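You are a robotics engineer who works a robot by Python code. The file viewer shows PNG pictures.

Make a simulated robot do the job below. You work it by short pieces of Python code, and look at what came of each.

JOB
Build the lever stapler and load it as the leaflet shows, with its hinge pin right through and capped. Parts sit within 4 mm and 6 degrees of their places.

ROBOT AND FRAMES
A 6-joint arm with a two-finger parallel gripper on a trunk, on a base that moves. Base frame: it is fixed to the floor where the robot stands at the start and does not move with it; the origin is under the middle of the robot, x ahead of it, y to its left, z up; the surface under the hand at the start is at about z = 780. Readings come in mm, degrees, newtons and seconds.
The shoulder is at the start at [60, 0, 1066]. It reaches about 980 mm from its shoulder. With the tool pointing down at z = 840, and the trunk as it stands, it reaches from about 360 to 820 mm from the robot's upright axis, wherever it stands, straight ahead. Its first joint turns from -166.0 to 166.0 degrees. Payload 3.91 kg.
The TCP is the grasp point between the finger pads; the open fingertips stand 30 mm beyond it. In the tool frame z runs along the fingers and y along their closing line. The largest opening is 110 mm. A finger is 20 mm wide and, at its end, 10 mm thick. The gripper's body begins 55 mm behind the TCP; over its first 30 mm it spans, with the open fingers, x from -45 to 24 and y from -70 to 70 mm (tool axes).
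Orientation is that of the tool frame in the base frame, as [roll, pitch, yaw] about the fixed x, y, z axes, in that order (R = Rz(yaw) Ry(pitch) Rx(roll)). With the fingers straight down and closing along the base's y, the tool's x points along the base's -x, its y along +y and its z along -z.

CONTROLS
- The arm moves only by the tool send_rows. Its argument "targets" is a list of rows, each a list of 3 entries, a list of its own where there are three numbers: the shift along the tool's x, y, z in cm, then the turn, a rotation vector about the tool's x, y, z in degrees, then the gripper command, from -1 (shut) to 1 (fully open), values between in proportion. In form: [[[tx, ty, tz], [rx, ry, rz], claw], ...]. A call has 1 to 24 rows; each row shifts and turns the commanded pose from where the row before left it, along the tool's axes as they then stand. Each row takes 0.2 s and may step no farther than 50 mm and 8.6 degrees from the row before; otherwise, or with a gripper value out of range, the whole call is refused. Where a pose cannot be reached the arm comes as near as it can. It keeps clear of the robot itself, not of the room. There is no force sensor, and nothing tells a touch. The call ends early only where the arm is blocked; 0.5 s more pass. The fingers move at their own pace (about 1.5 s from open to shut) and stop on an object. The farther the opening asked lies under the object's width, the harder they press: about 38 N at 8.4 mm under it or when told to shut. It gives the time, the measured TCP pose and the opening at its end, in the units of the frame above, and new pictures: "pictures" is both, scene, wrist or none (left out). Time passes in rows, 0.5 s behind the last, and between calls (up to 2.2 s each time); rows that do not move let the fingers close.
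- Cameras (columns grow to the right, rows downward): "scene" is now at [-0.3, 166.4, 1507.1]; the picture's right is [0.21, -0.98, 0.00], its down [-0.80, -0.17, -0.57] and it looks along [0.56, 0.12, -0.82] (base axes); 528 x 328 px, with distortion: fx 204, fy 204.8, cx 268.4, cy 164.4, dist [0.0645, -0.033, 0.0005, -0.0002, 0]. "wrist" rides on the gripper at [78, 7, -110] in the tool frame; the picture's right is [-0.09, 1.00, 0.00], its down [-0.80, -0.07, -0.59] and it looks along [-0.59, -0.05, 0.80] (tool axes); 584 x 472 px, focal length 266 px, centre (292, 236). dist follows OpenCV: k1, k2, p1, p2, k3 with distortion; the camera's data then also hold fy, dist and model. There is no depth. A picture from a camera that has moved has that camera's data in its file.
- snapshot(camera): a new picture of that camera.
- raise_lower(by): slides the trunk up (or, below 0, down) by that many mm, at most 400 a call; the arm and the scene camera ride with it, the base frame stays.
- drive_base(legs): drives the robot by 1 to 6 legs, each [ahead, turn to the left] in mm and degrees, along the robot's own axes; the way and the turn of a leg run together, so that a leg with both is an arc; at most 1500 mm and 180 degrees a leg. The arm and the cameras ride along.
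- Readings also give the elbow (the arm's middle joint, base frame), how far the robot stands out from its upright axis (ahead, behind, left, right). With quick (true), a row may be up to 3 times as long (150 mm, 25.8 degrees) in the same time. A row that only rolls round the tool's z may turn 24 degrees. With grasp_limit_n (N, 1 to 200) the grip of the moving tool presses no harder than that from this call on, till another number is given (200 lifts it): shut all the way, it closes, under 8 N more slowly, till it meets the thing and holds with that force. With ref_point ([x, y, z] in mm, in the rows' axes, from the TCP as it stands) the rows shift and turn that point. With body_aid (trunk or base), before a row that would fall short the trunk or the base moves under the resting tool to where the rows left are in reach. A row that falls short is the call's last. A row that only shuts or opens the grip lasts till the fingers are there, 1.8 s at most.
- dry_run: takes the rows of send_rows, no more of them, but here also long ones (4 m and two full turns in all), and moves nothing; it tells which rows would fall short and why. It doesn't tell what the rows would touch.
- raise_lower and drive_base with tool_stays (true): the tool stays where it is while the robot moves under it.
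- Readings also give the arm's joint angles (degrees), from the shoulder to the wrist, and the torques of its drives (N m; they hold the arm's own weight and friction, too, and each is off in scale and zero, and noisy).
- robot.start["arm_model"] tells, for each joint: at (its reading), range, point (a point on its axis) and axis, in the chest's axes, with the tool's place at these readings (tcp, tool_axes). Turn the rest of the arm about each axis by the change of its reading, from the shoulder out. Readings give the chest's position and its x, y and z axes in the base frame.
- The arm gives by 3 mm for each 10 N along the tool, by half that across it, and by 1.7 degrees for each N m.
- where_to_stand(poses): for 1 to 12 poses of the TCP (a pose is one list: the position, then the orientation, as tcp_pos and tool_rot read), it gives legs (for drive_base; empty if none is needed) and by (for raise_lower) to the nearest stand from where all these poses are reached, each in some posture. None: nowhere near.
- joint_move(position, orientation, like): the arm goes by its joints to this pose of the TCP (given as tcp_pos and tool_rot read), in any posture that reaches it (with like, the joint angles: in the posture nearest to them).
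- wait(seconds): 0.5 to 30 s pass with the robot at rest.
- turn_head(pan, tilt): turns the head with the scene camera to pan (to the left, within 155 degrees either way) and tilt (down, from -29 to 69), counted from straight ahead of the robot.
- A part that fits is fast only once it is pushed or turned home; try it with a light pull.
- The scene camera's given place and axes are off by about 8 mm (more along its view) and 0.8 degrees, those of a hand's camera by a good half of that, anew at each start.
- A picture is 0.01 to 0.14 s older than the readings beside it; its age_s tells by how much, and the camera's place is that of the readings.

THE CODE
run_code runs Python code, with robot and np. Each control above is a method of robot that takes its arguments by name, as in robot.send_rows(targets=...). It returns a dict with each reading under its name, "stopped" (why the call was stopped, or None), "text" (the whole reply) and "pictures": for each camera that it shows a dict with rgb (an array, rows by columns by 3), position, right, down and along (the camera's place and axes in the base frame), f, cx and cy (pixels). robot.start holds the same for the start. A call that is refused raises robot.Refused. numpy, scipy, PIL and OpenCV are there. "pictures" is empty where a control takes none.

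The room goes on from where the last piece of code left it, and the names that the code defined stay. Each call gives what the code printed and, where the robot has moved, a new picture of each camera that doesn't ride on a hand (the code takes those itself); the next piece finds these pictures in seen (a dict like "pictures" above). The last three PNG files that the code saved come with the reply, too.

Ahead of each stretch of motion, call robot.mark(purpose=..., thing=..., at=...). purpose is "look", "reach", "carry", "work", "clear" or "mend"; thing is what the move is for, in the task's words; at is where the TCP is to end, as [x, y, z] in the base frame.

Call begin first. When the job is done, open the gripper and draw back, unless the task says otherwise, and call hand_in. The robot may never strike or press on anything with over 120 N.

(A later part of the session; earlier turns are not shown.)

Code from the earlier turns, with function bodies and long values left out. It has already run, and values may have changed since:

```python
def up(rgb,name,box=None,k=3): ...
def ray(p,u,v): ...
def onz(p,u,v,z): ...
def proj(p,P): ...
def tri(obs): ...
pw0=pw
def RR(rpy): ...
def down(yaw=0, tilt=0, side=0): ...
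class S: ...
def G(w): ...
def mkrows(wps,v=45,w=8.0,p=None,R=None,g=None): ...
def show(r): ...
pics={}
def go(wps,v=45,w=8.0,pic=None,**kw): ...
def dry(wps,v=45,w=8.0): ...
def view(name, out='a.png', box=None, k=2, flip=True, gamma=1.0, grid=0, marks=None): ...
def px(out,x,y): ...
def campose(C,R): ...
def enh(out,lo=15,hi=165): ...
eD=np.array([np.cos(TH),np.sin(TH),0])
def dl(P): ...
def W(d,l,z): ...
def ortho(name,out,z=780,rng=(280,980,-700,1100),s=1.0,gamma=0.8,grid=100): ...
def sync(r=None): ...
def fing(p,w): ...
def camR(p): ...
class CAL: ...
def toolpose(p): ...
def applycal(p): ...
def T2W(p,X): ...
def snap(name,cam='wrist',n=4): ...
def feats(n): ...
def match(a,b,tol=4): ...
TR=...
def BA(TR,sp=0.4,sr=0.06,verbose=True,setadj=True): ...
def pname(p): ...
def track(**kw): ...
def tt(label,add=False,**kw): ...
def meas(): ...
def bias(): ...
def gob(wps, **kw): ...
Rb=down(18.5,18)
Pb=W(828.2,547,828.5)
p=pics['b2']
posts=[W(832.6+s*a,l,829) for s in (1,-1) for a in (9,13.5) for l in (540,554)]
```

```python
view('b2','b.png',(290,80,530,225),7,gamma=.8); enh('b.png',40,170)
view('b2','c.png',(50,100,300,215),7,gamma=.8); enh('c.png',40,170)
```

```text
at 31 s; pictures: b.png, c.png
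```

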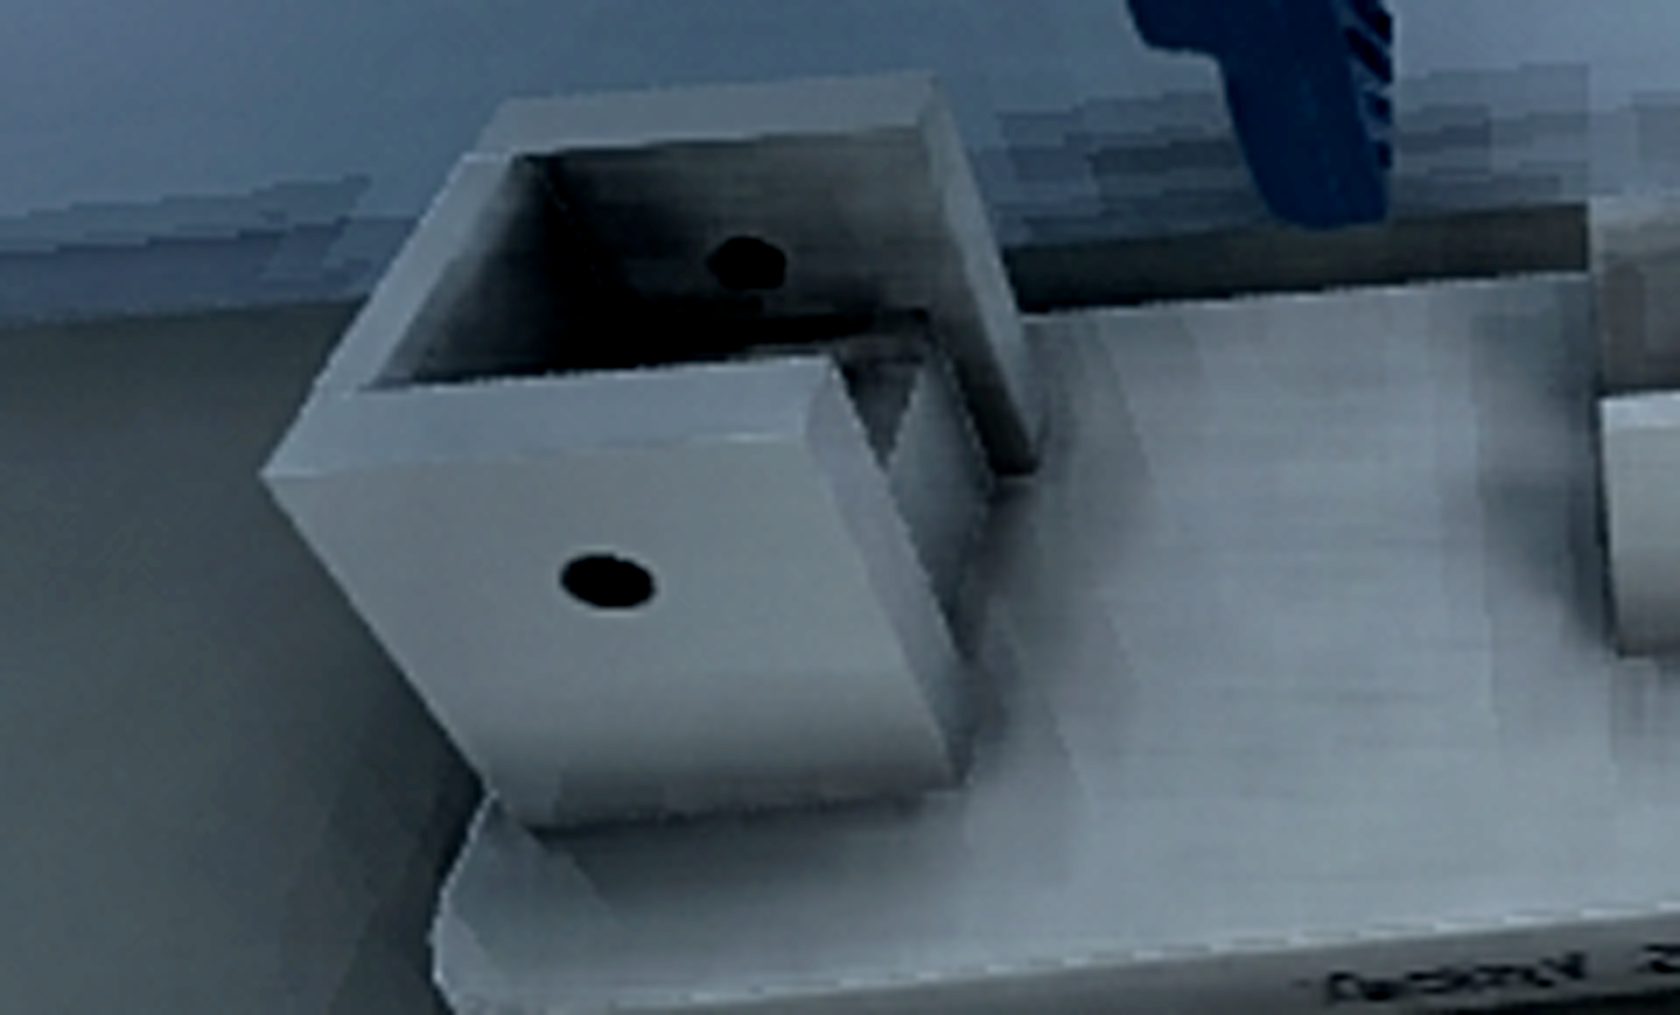

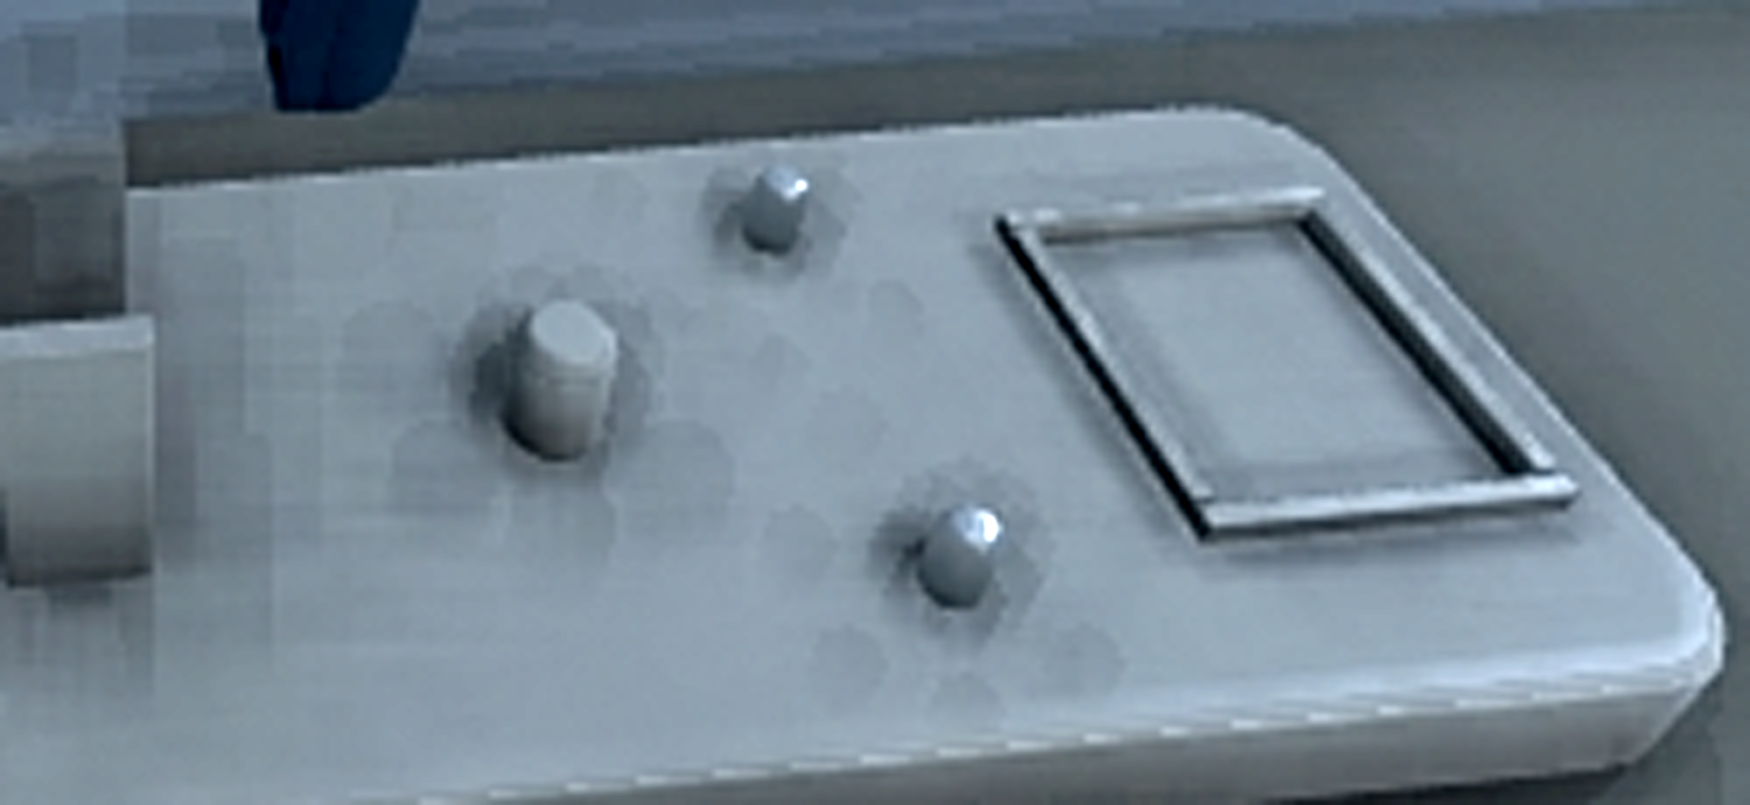

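```python
view('b1','a.png',(165,105,425,210),7,gamma=.8)
def tr2(label,a,add=True,**kw):
    t=track(a=a,**kw); X,e=tri([(pics[o[0]],o[1],o[2]) for o in t]); print(label,dl(X),np.round(np.ravel(e),1))
    if add: TR.append(t)
    return X
Bp={}
Bp['tNL']=tr2('towerNL',(90,386),b=(262,474))
Bp['tNR']=tr2('towerNR outer',(366,372),b=(803,436))
Bp['tNRi']=tr2('towerNR inner',(374,321),b=(830,355))
Bp['tFL']=tr2('towerFL',(139,119),b=(503,101))
Bp['tFR']=tr2('towerFR',(394,104),b=(935,72))
Bp['hN']=tr2('hole near',(260,413),b=(608,581))
Bp['hF']=tr2('hole far inner',(298,201),False,b=(747,263))
Bp['pNR']=tr2('post N inner R',(873,305),c=(150,316))
Bp['pNL']=tr2('post N inner L',(786,309),b=(1603,399))
Bp['frNL']=tr2('frame outer NL',(1468,388),c=(1208,534))
Bp['frFRi']=tr2('frame inner FR',(1600,175),c=(1305,213))
Bp['frNRi']=tr2('frame inner NR',(1655,362),c=(1530,473))
Bp['frFL']=tr2('frame outer FL',(1418,172),c=(1000,214))
p=pics['b2']
for n,f,xy,z in [('sp peg front foot','c',(555,460),795),('peg N foot','c',(952,608),795),('peg F foot','c',(772,254),795),('post foot R','c',(150,576),795),('post foot L','c',(10,585),795),('tower foot NR','b',(955,788),795),('tower foot NL','b',(528,830),795),('tower foot FR in','b',(1035,472),795),('seat foot F','b',(995,478),795),('far edge','c',(200,184),795),('far edge','c',(1170,107),795),('near edge','c',(500,800),795),('near edge','c',(1650,690),795),('bottom','c',(1620,765),780),('nose','c',(1500,350),795)]:
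    print(n,dl(onz(*px(f+'.png',*xy),z)))
X=BA(TR)
q0=S.last['joint torques']
gob([(Pb,Rb,42)],v=25)
```

```text
towerNL [812.1 653.7 847.3] [ 0.4 -0.4 -1.1  0.6]
towerNR outer [811.2 614.3 847.1] [ 0.3 -0.2 -0.6  0.2]
towerNR inner [818.3 613.8 848.1] [ 0.5 -0.2 -1.   0.4]
towerFL [855.3 654.2 846.6] [ 0.5 -0.3 -1.   0.4]
towerFR [854.9 614.5 846.2] [ 0.5 -0.2 -1.   0.2]
hole near [811.9 634.1 831.5] [ 0.5 -0.3 -1.   0.5]
hole far inner [845.5 632.5 833. ] [ 1.  -0.5 -1.9  0.7]
post N inner R [822.1 540.5 830.1] [ 0.3  0.1 -0.6 -0.1]
post N inner L [822.8 554.2 829.4] [ 0.3  0.  -0.6 -0. ]
frame outer NL [812.1 439.4 796.9] [ 0.2  0.2 -0.5 -0.3]
frame inner FR [848.7 405.8 798.4] [ 0.4  0.3 -0.9 -0.4]
frame inner NR [813.1 407.3 800. ] [ 0.3  0.4 -0.9 -0.6]
frame outer FL [852.2 439.3 798.6] [ 0.6  0.4 -1.2 -0.6]
sp peg front foot [828.7 498.3 795. ]
peg N foot [808.6 466.4 795. ]
peg F foot [853.  465.6 795. ]
post foot R [819.9 541.2 795. ]
post foot L [820.4 554.8 795. ]
tower foot NR [813.3 616.8 795. ]
tower foot NL [813.2 655.1 795. ]
tower foot FR in [848.9 616.2 795. ]
seat foot F [848.6 620.4 795. ]
far edge [871.3 528.5 795. ]
far edge [870.5 408.2 795. ]
near edge [795.1 513.6 795. ]
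near edge [794.4 408.7 795. ]
bottom [795.1 403.8 780. ]
nose [831.3 395.1 795. ]
dr [-0.2  0.1 -0.2] dp [ 5.9 -2.8 -0.1] a,zt [ 9.3 29.9] sd [0.1 0.1 0.1 0.4 0.3 0.6 0.1 0.5] rms 0.44 fing [-0.   0.2 -0.   0.1  0.1 -0.2 -0.1 -0.1]
   L1 [-0.5 -0.6 -0.4 -0.   0.   0. ]
   L2 [ 0.2  0.5  0.1 -0.  -0.1 -0. ]
   b1 [-0.4  0.4 -0.   0.   0.   0. ]
   b2 [ 0.1 -0.5 -0.  -0.   0.  -0. ]
   o1 [ 0.  -0.1 -0.2 -0.  -0.  -0. ]
   o2 [ 0.1  0.5 -0.1  0.1  0.  -0. ]
   o3 [ 0.4 -0.4  0.6  0.  -0.   0. ]
t 31.7 tcp [605.5 786.1 829.4] rot [-180.0, 18.2, -161.3] w 41.5 stopped None
   err [-0.4 -1.   4. ] [0.3 0.1 0.1] q [65.3, 58.0, 0.0, 87.2, -22.9, 19.6, 45.2] tq [2.26, -19.65, 0.54, -4.6, -0.4, 0.04, -0.04]
   at dl [827.7 546.9 830.2] miss [-0.5 -0.1  1.7] [ 0.1 -0.4  0.1]
at 32 s; pictures: scene, a.png
```

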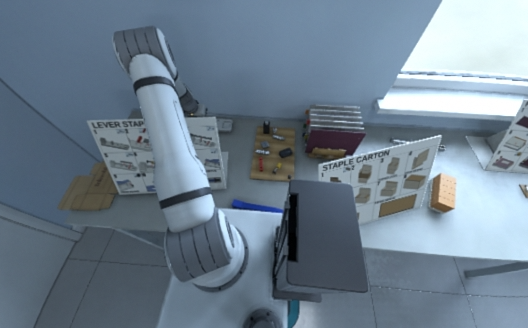

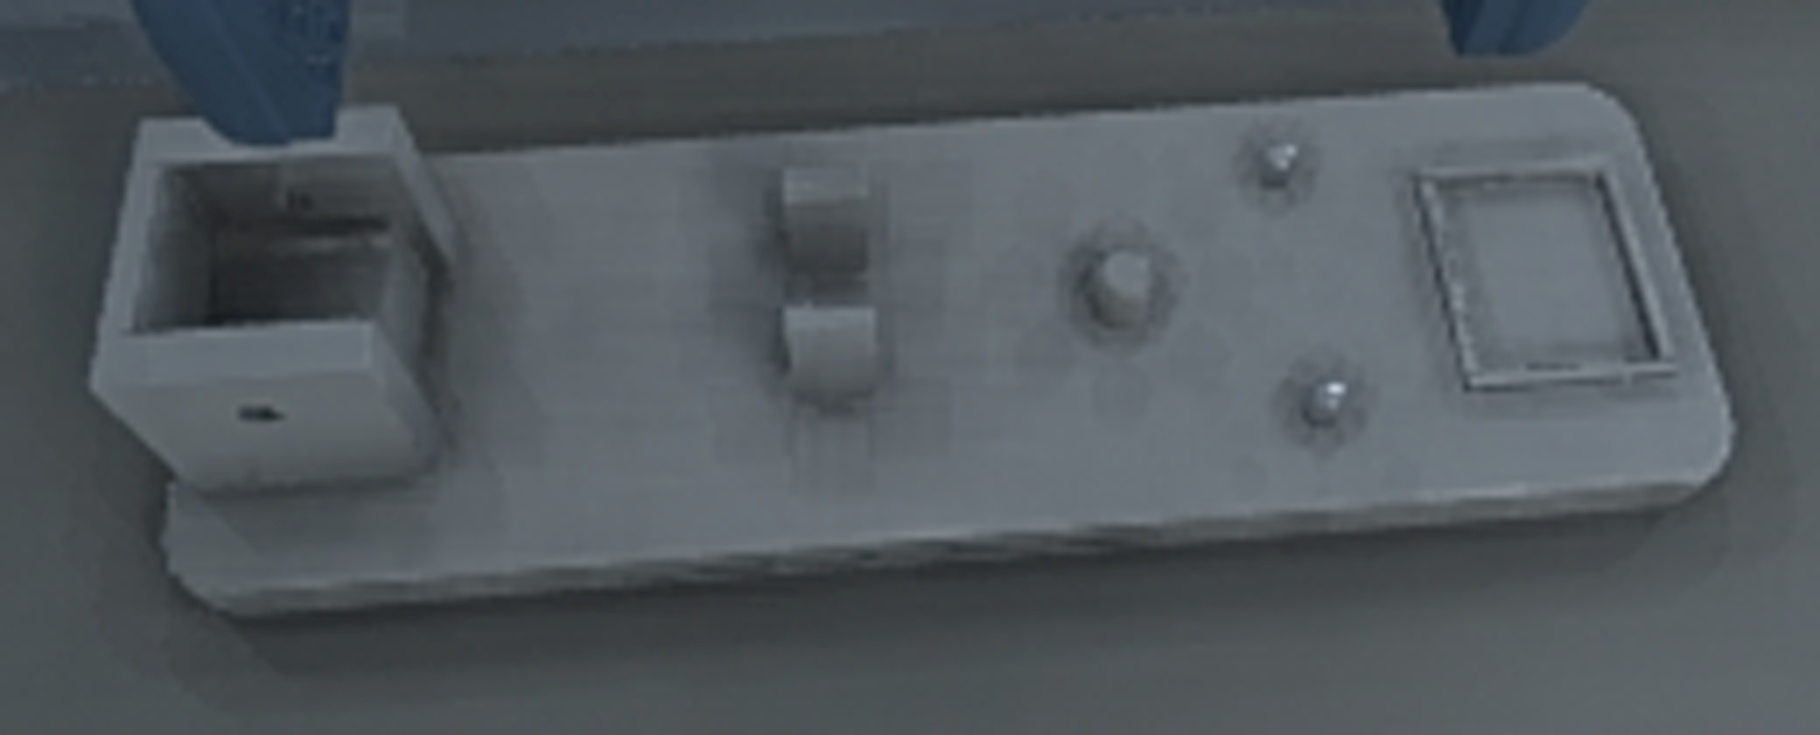

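```python
def grip(w,lim=None,extra=0):
    kw={} if lim is None else dict(grasp_limit_n=lim)
    S.g=G(w); r=robot.send_rows(targets=[[[0,0,0],[0,0,0],S.g]]*(1+extra),**kw); S.last=r; show(r); return r
go([(S.p+[0,0,4.5],None,28)])
grip(0)
snap('b3')
robot.mark(purpose='carry',thing='stapler base',at=[float(x) for x in W(362,390,832)])
go([(S.p+[0,0,14]-eD*2,None)],v=7)
snap('b4')
view('b3','a.png',(0,60,584,310),3,gamma=.7); view('b4','b.png',(0,60,584,310),3,gamma=.7)
```

```text
t 32.5 tcp [605.4 785.6 829.5] rot [-179.6, 18.3, -161.2] w 27.4 stopped None
   err [-0.5 -1.5 -0.4] [-0.1 -0.1  0.1] q [65.2, 57.8, 0.0, 87.5, -23.9, 19.7, 46.0] tq [1.01, -24.74, 0.25, -6.05, -0.41, -0.02, 0.01]
t 33.3 tcp [605.1 786.2 829.5] rot [-179.7, 18.4, -161.1] w 13.9 stopped None
   err [-0.8 -0.9 -0.4] [ 0.1 -0.2  0.2] q [65.2, 57.8, 0.0, 87.6, -23.7, 19.5, 45.9] tq [2.37, -25.01, 0.47, -5.94, -0.31, 0.06, -0.09]
t 34.5 tcp [604.1 784.8 843.8] rot [-179.8, 17.8, -161.3] w 13.9 stopped None
   err [ 0.1 -1.7 -0.1] [-0.   0.4  0. ] q [65.2, 56.1, 0.0, 88.2, -21.9, 20.6, 44.1] tq [1.28, -32.87, 0.38, -9.95, -0.56, -0.89, 0.04]
at 35 s; pictures: scene, a.png, b.png
```

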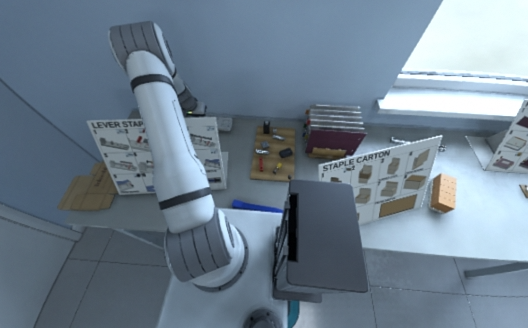

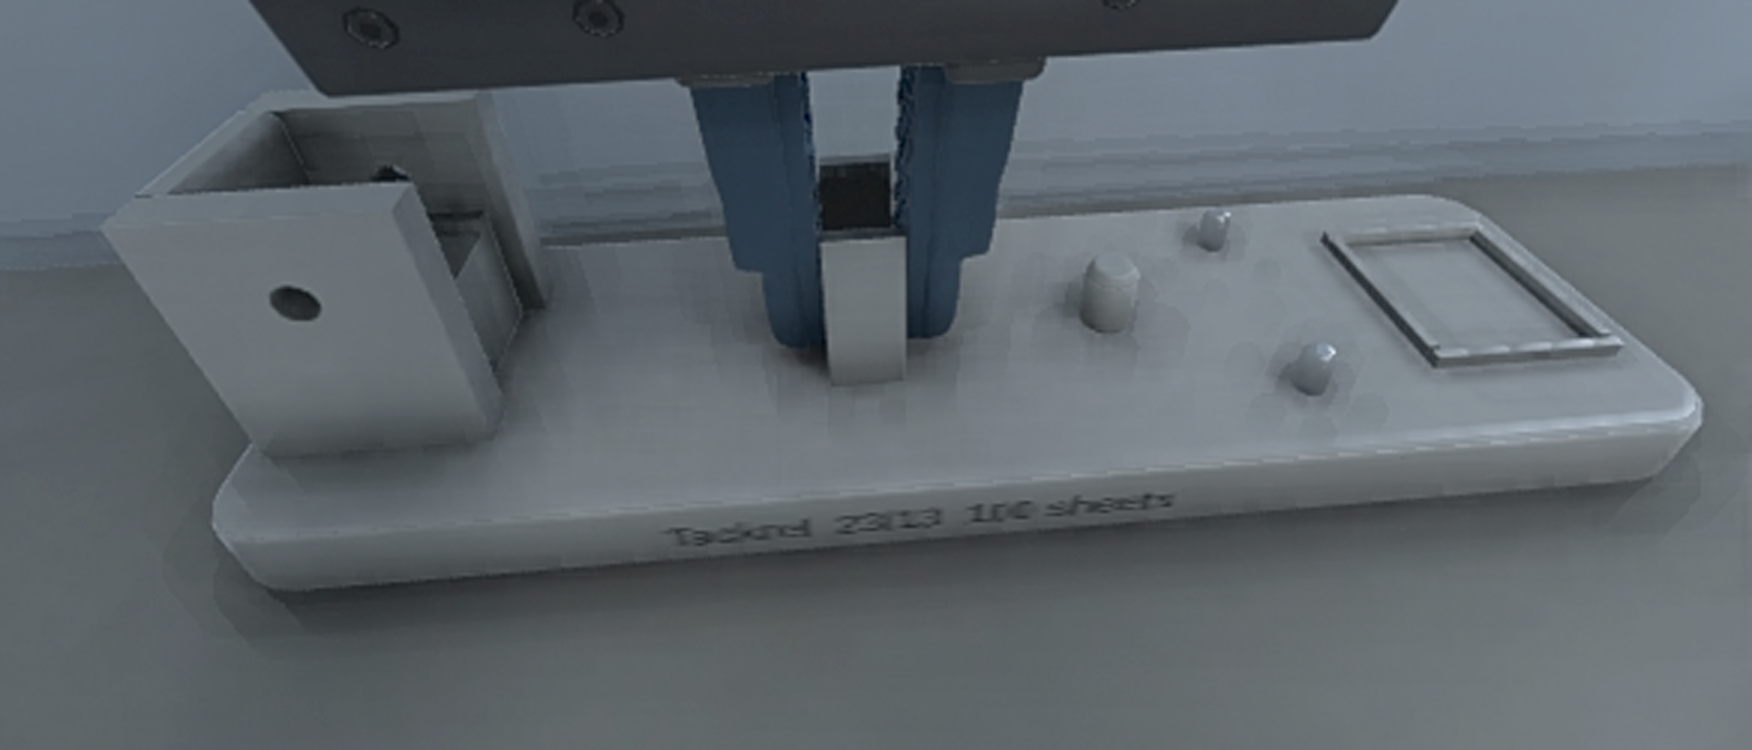

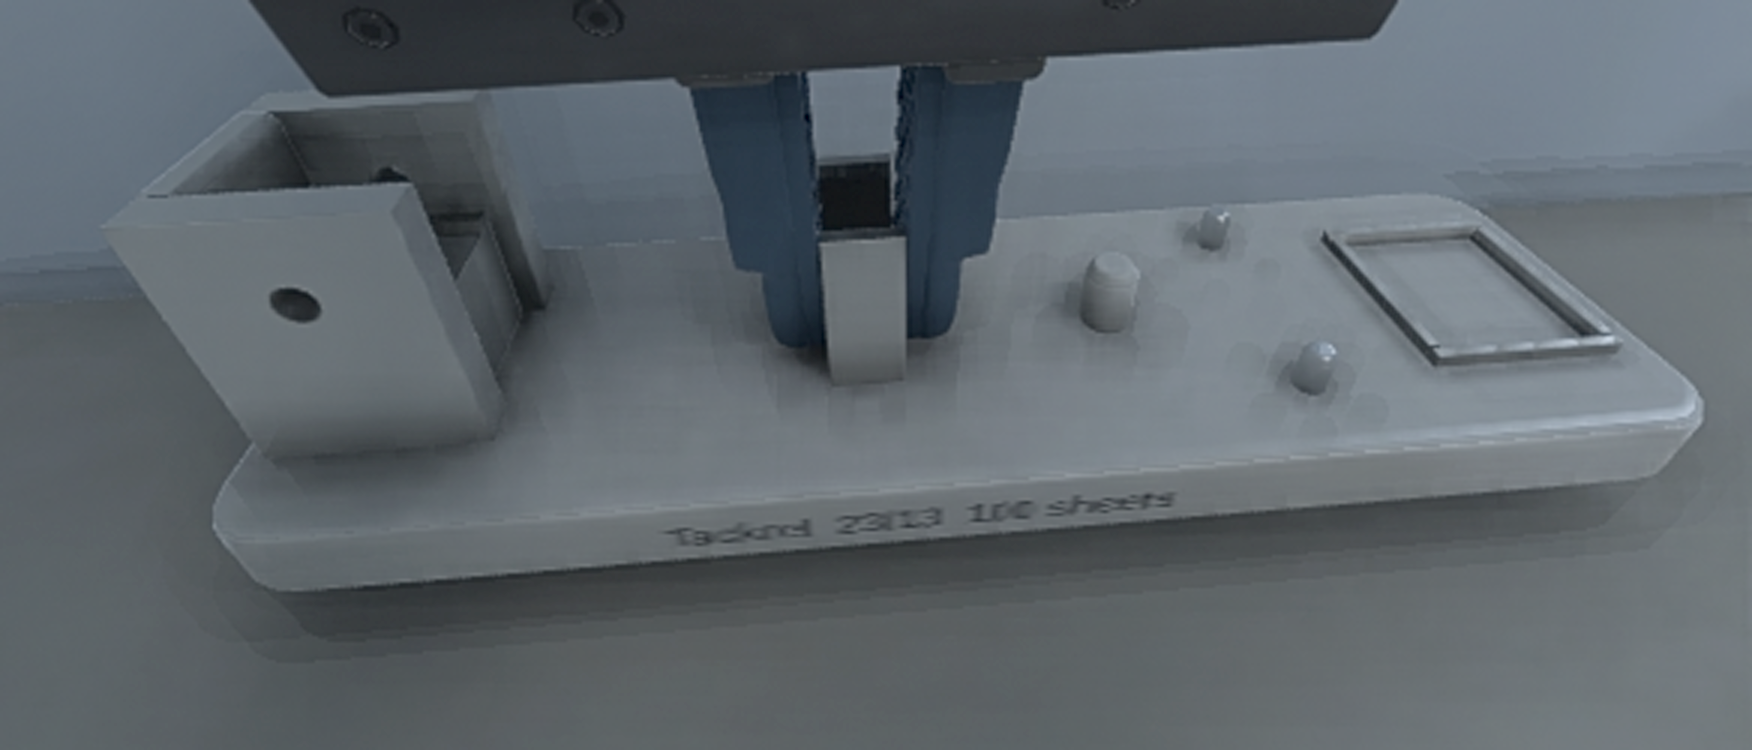

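```python
wps=[(W(822,547,900),Rb),(W(820,547,1020),Rb),(W(785,545,1105),Rb),(W(720,530,1142),down(28,18)),(W(520,450,1145),down(109,18))]
dry(wps)
go(wps,v=38,w=7)
r=robot.drive_base(legs=[[0,-4.6],[-414,0]],tool_stays=True); print(r['text']); sync(r)
print(dl(S.p),dl(list(r['robot x, y, heading'])))
snap('c1'); view('c1','a.png',(0,0,584,330),3,gamma=.8)
snap('s5','scene',n=4); view('s5','b.png',None,3,flip=False)
```

```text
every row is in reach
t 39.8 tcp [ 345.   594.  1143.9] rot [-179.9, 18.4, -70.9] w 0.2 stopped None
   err [-0.2 -0.8 -1.1] [0.4 0.  0.1] q [73.9, -6.2, 0.0, 132.6, 23.0, 50.8, -88.7] tq [0.95, -6.79, 0.49, -8.28, -0.03, 0.02, 0.01]
t: 49.4
tcp_pos: [347.3, 590.2, 1144.8]
tool_rot: [179.7, 18.2, -71.1]
gripper_width: 0.2
joint angles: [28.8, 32.2, 0.0, 80.0, 13.0, 53.4, -40.6]
joint torques: [1.0, -21.3, 0.4, -9.09, 0.0, -0.26, -0.02]
elbow: [273.9, 185.2, 1443.2]
trunk travel left (down, up): [-551.0, 59.0]
robot x, y, heading: [227.1, -111.0, 103.6]
stands out: [676.0, 260.0, 263.0, 348.0]
chest position: [224.1, -108.5, 1125.9]
chest axes: [[-0.235, 0.972, 0.0004], [-0.972, -0.235, 0.0001], [0.0001, -0.0003, 1.0]]
head pan, tilt: [-85.0, 57.9]
[ 520.5  445.  1144.8] [ 178.6 -178.9  103.6]
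at 49 s; pictures: scene, a.png, b.png
```

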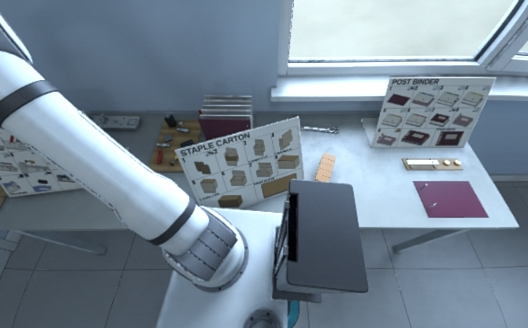

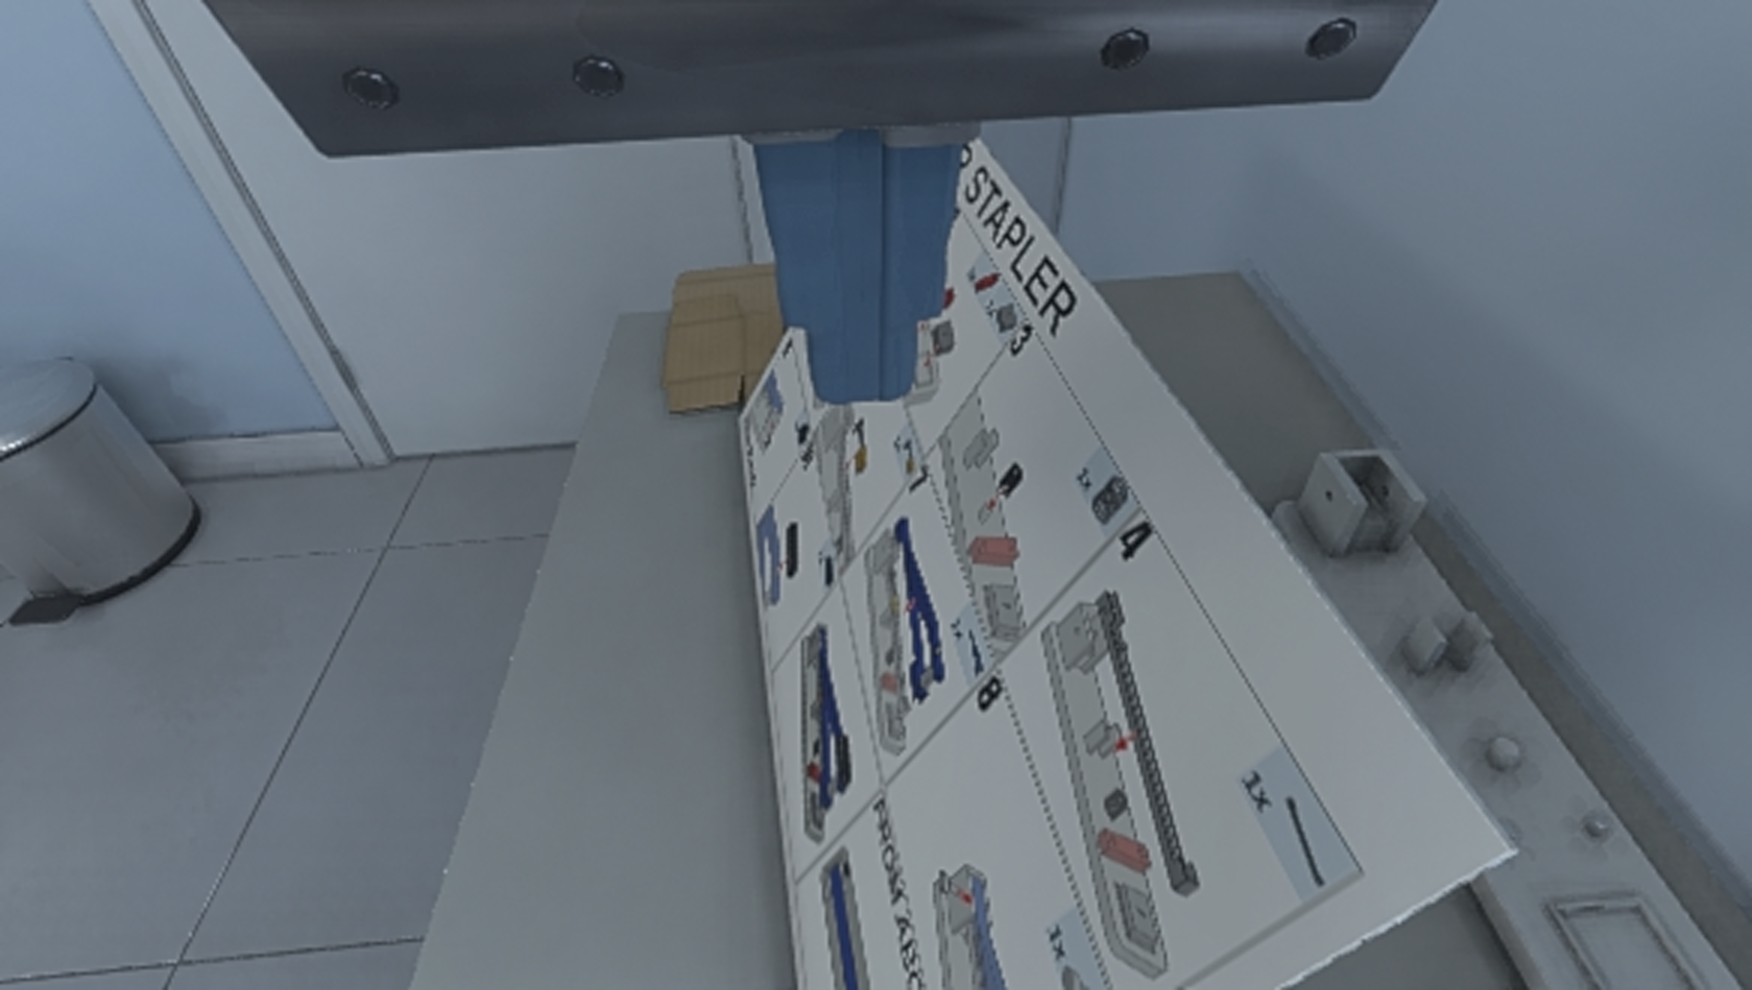

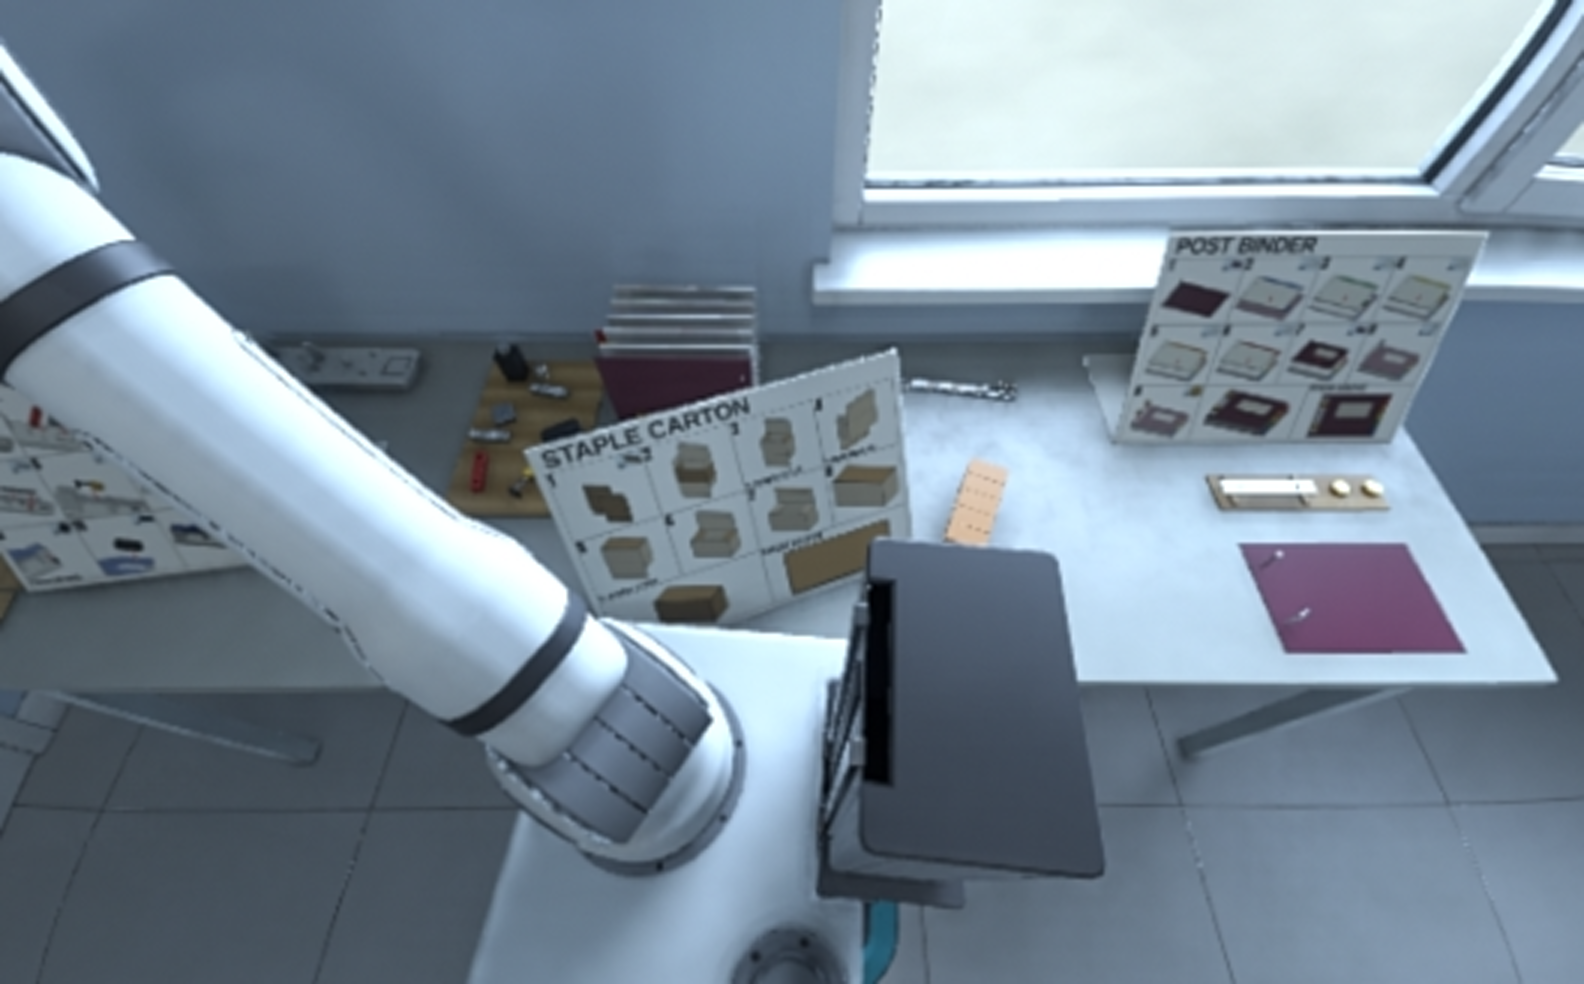

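```python
ortho('c1','a.png',z=798,rng=(700,980,330,750),s=4,grid=20,gamma=.7)
view('c1','b.png',(0,0,180,250),6,gamma=.7)
view('s5','c.png',(440,140,528,240),12,flip=False,grid=10)
print('wall corner',dl(onz(*px('b.png',0,0),780)))
```

```text
wall corner [899.1 990.8 780. ]
at 49 s; pictures: a.png, b.png, c.png
```

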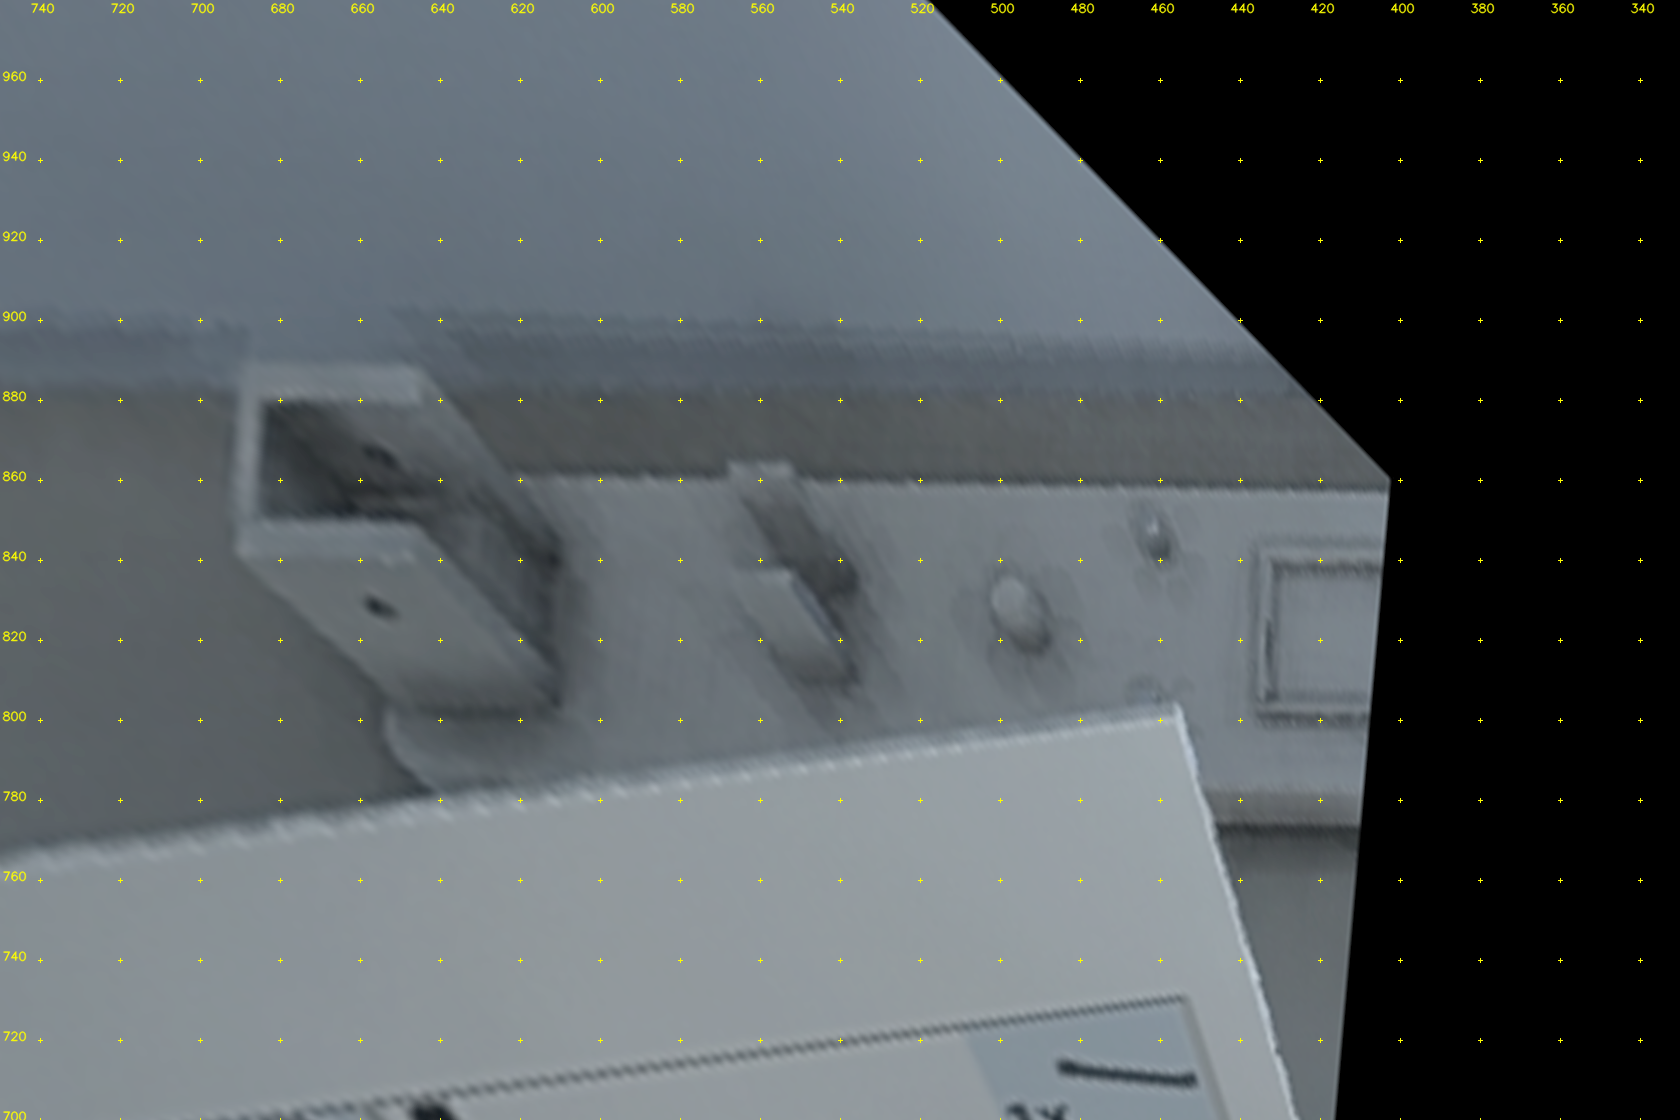

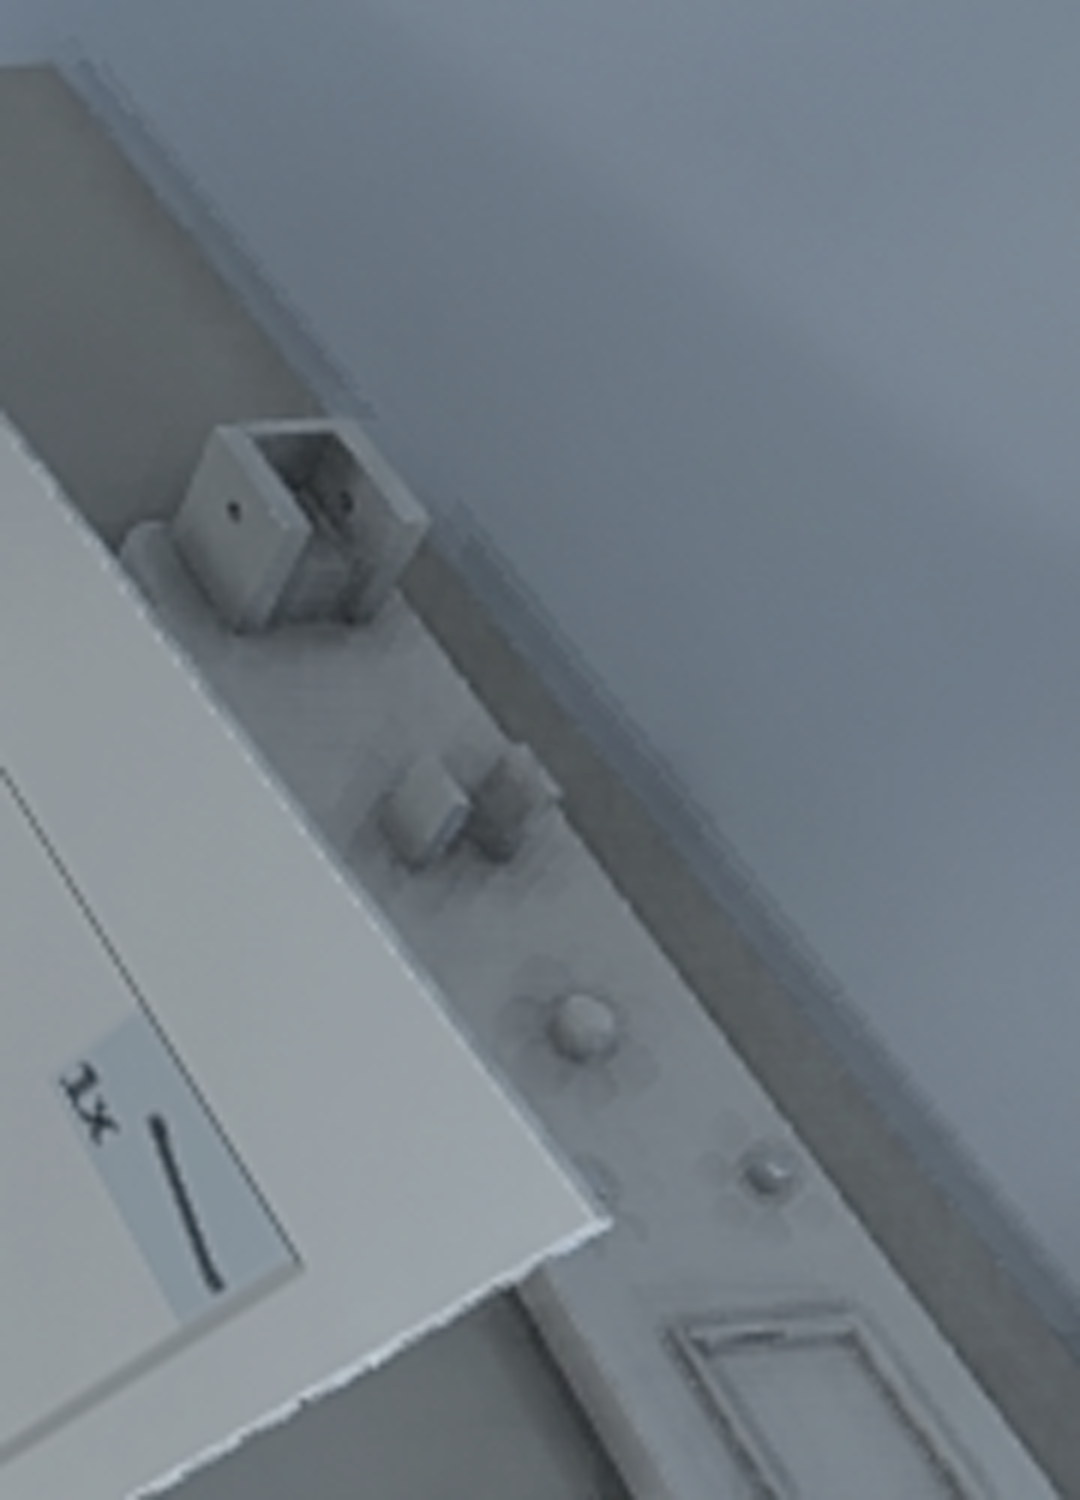

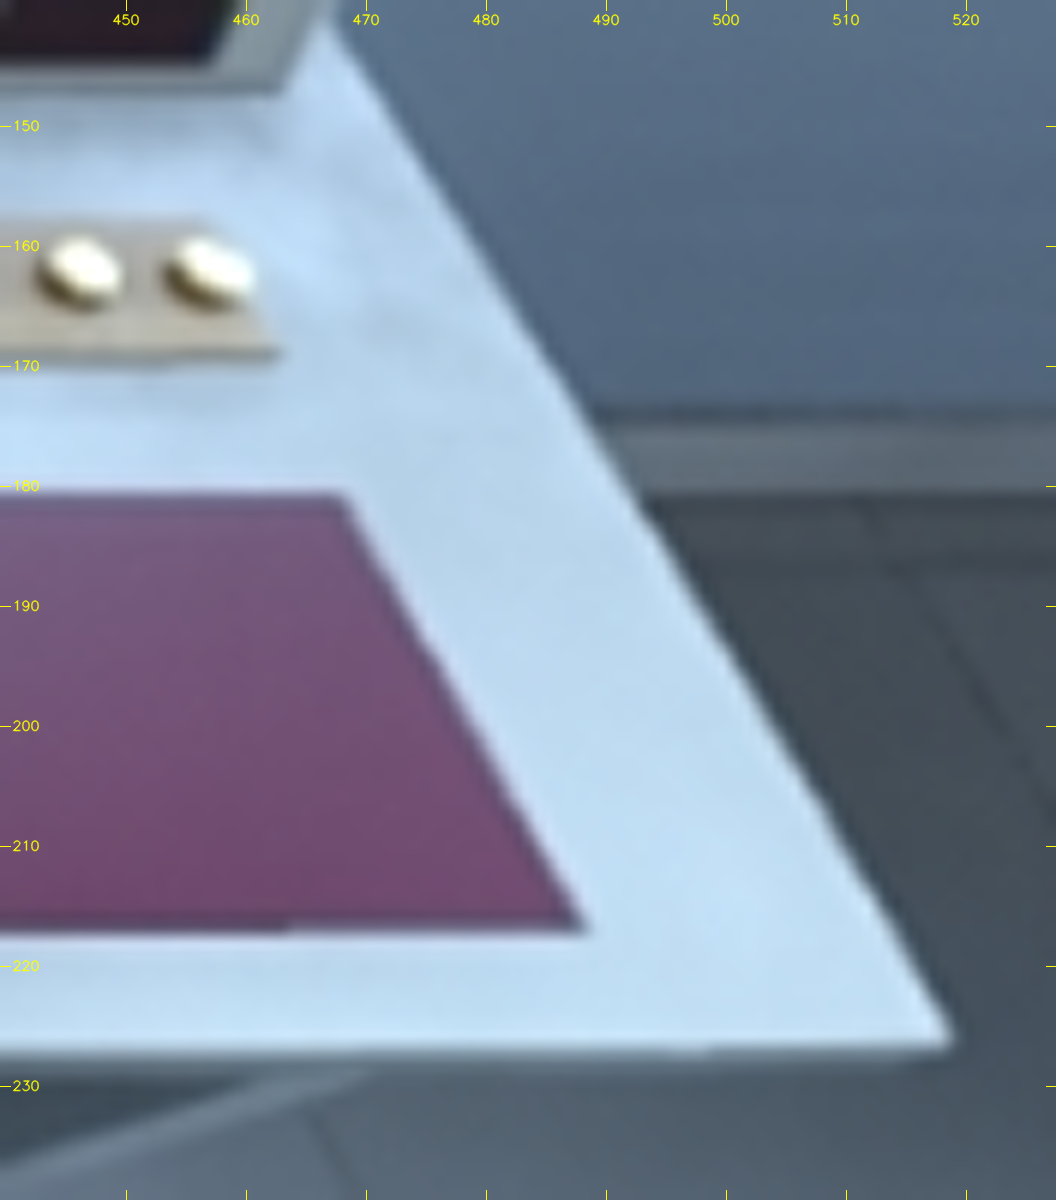

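```python
p=pics['s5']
print('skirt foot',dl(onz(p,510,181,0)),'table near',dl(onz(p,500,227,782)),dl(onz(p,100,229.5,782)),'far',dl(onz(p,310,113.5,782)),dl(onz(p,170,113.5,782)))
p=pics['c1']
print('door floor',dl(onz(p,584-430/3,330-455/3,0)))
# vertical wall corner line seen at (1065,150) in the 3x view
o,d=ray(p,583.5-1067/3,329.5-150/3); print(dl(o),dl(d)/dl(d)[1]*100)
# width of the gripper body from the start wrist picture
pics['w0']=dict(pw0); applycal(pics['w0']); p=pics['w0']
def ontool(p,u,v,ax,val):
    o,d=ray(p,u,v); o=p['Rt'].inv().apply(o-p['t']); d=p['Rt'].inv().apply(d); return o+d*(val-o[ax])/d[ax]
for n,(u,v) in dict(railL=(125,296),railR=(476,278),railLb=(97,358),railRb=(517,338),bodyL=(35,455),bodyR=(575,420)).items():
    print(n,ontool(p,u,v,0,24),ontool(p,u,v,0,15),ontool(p,u,v,0,30))
view('s1','a.png',(200,30,280,125),12,flip=False,grid=10)
view('s4','b.png',(80,0,200,130),10,flip=False,grid=10)
```

```text
skirt foot [  898.7 -2272.7     0. ] table near [  306.8 -1099.3   782. ] [308.6 380.3 782. ] far [ 902.7 -465.4  782. ] [904.7 274.1 782. ]
door floor [-363.2 1560.8    0. ]
[ 517.7  332.7 1223. ] [ 33.3 100.  -50.3]
railL [ 24.  -53.1 -55.1] [ 15.  -61.6 -46.8] [ 30.  -47.4 -60.6]
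railR [ 24.   52.9 -55.6] [ 15.   60.2 -47.4] [ 30.  48. -61.]
railLb [ 24.  -49.8 -75.2] [ 15.  -57.9 -70. ] [ 30.  -44.4 -78.7]
railRb [ 24.   51.8 -74.8] [ 15.   58.9 -69.5] [ 30.   47.  -78.3]
bodyL [ 24.  -50.4 -94.5] [ 15.  -58.5 -92.2] [ 30.  -44.9 -96.1]
bodyR [ 24.   51.2 -91.3] [ 15.   58.2 -88.5] [ 30.   46.5 -93.2]
at 49 s; pictures: a.png, b.png
```

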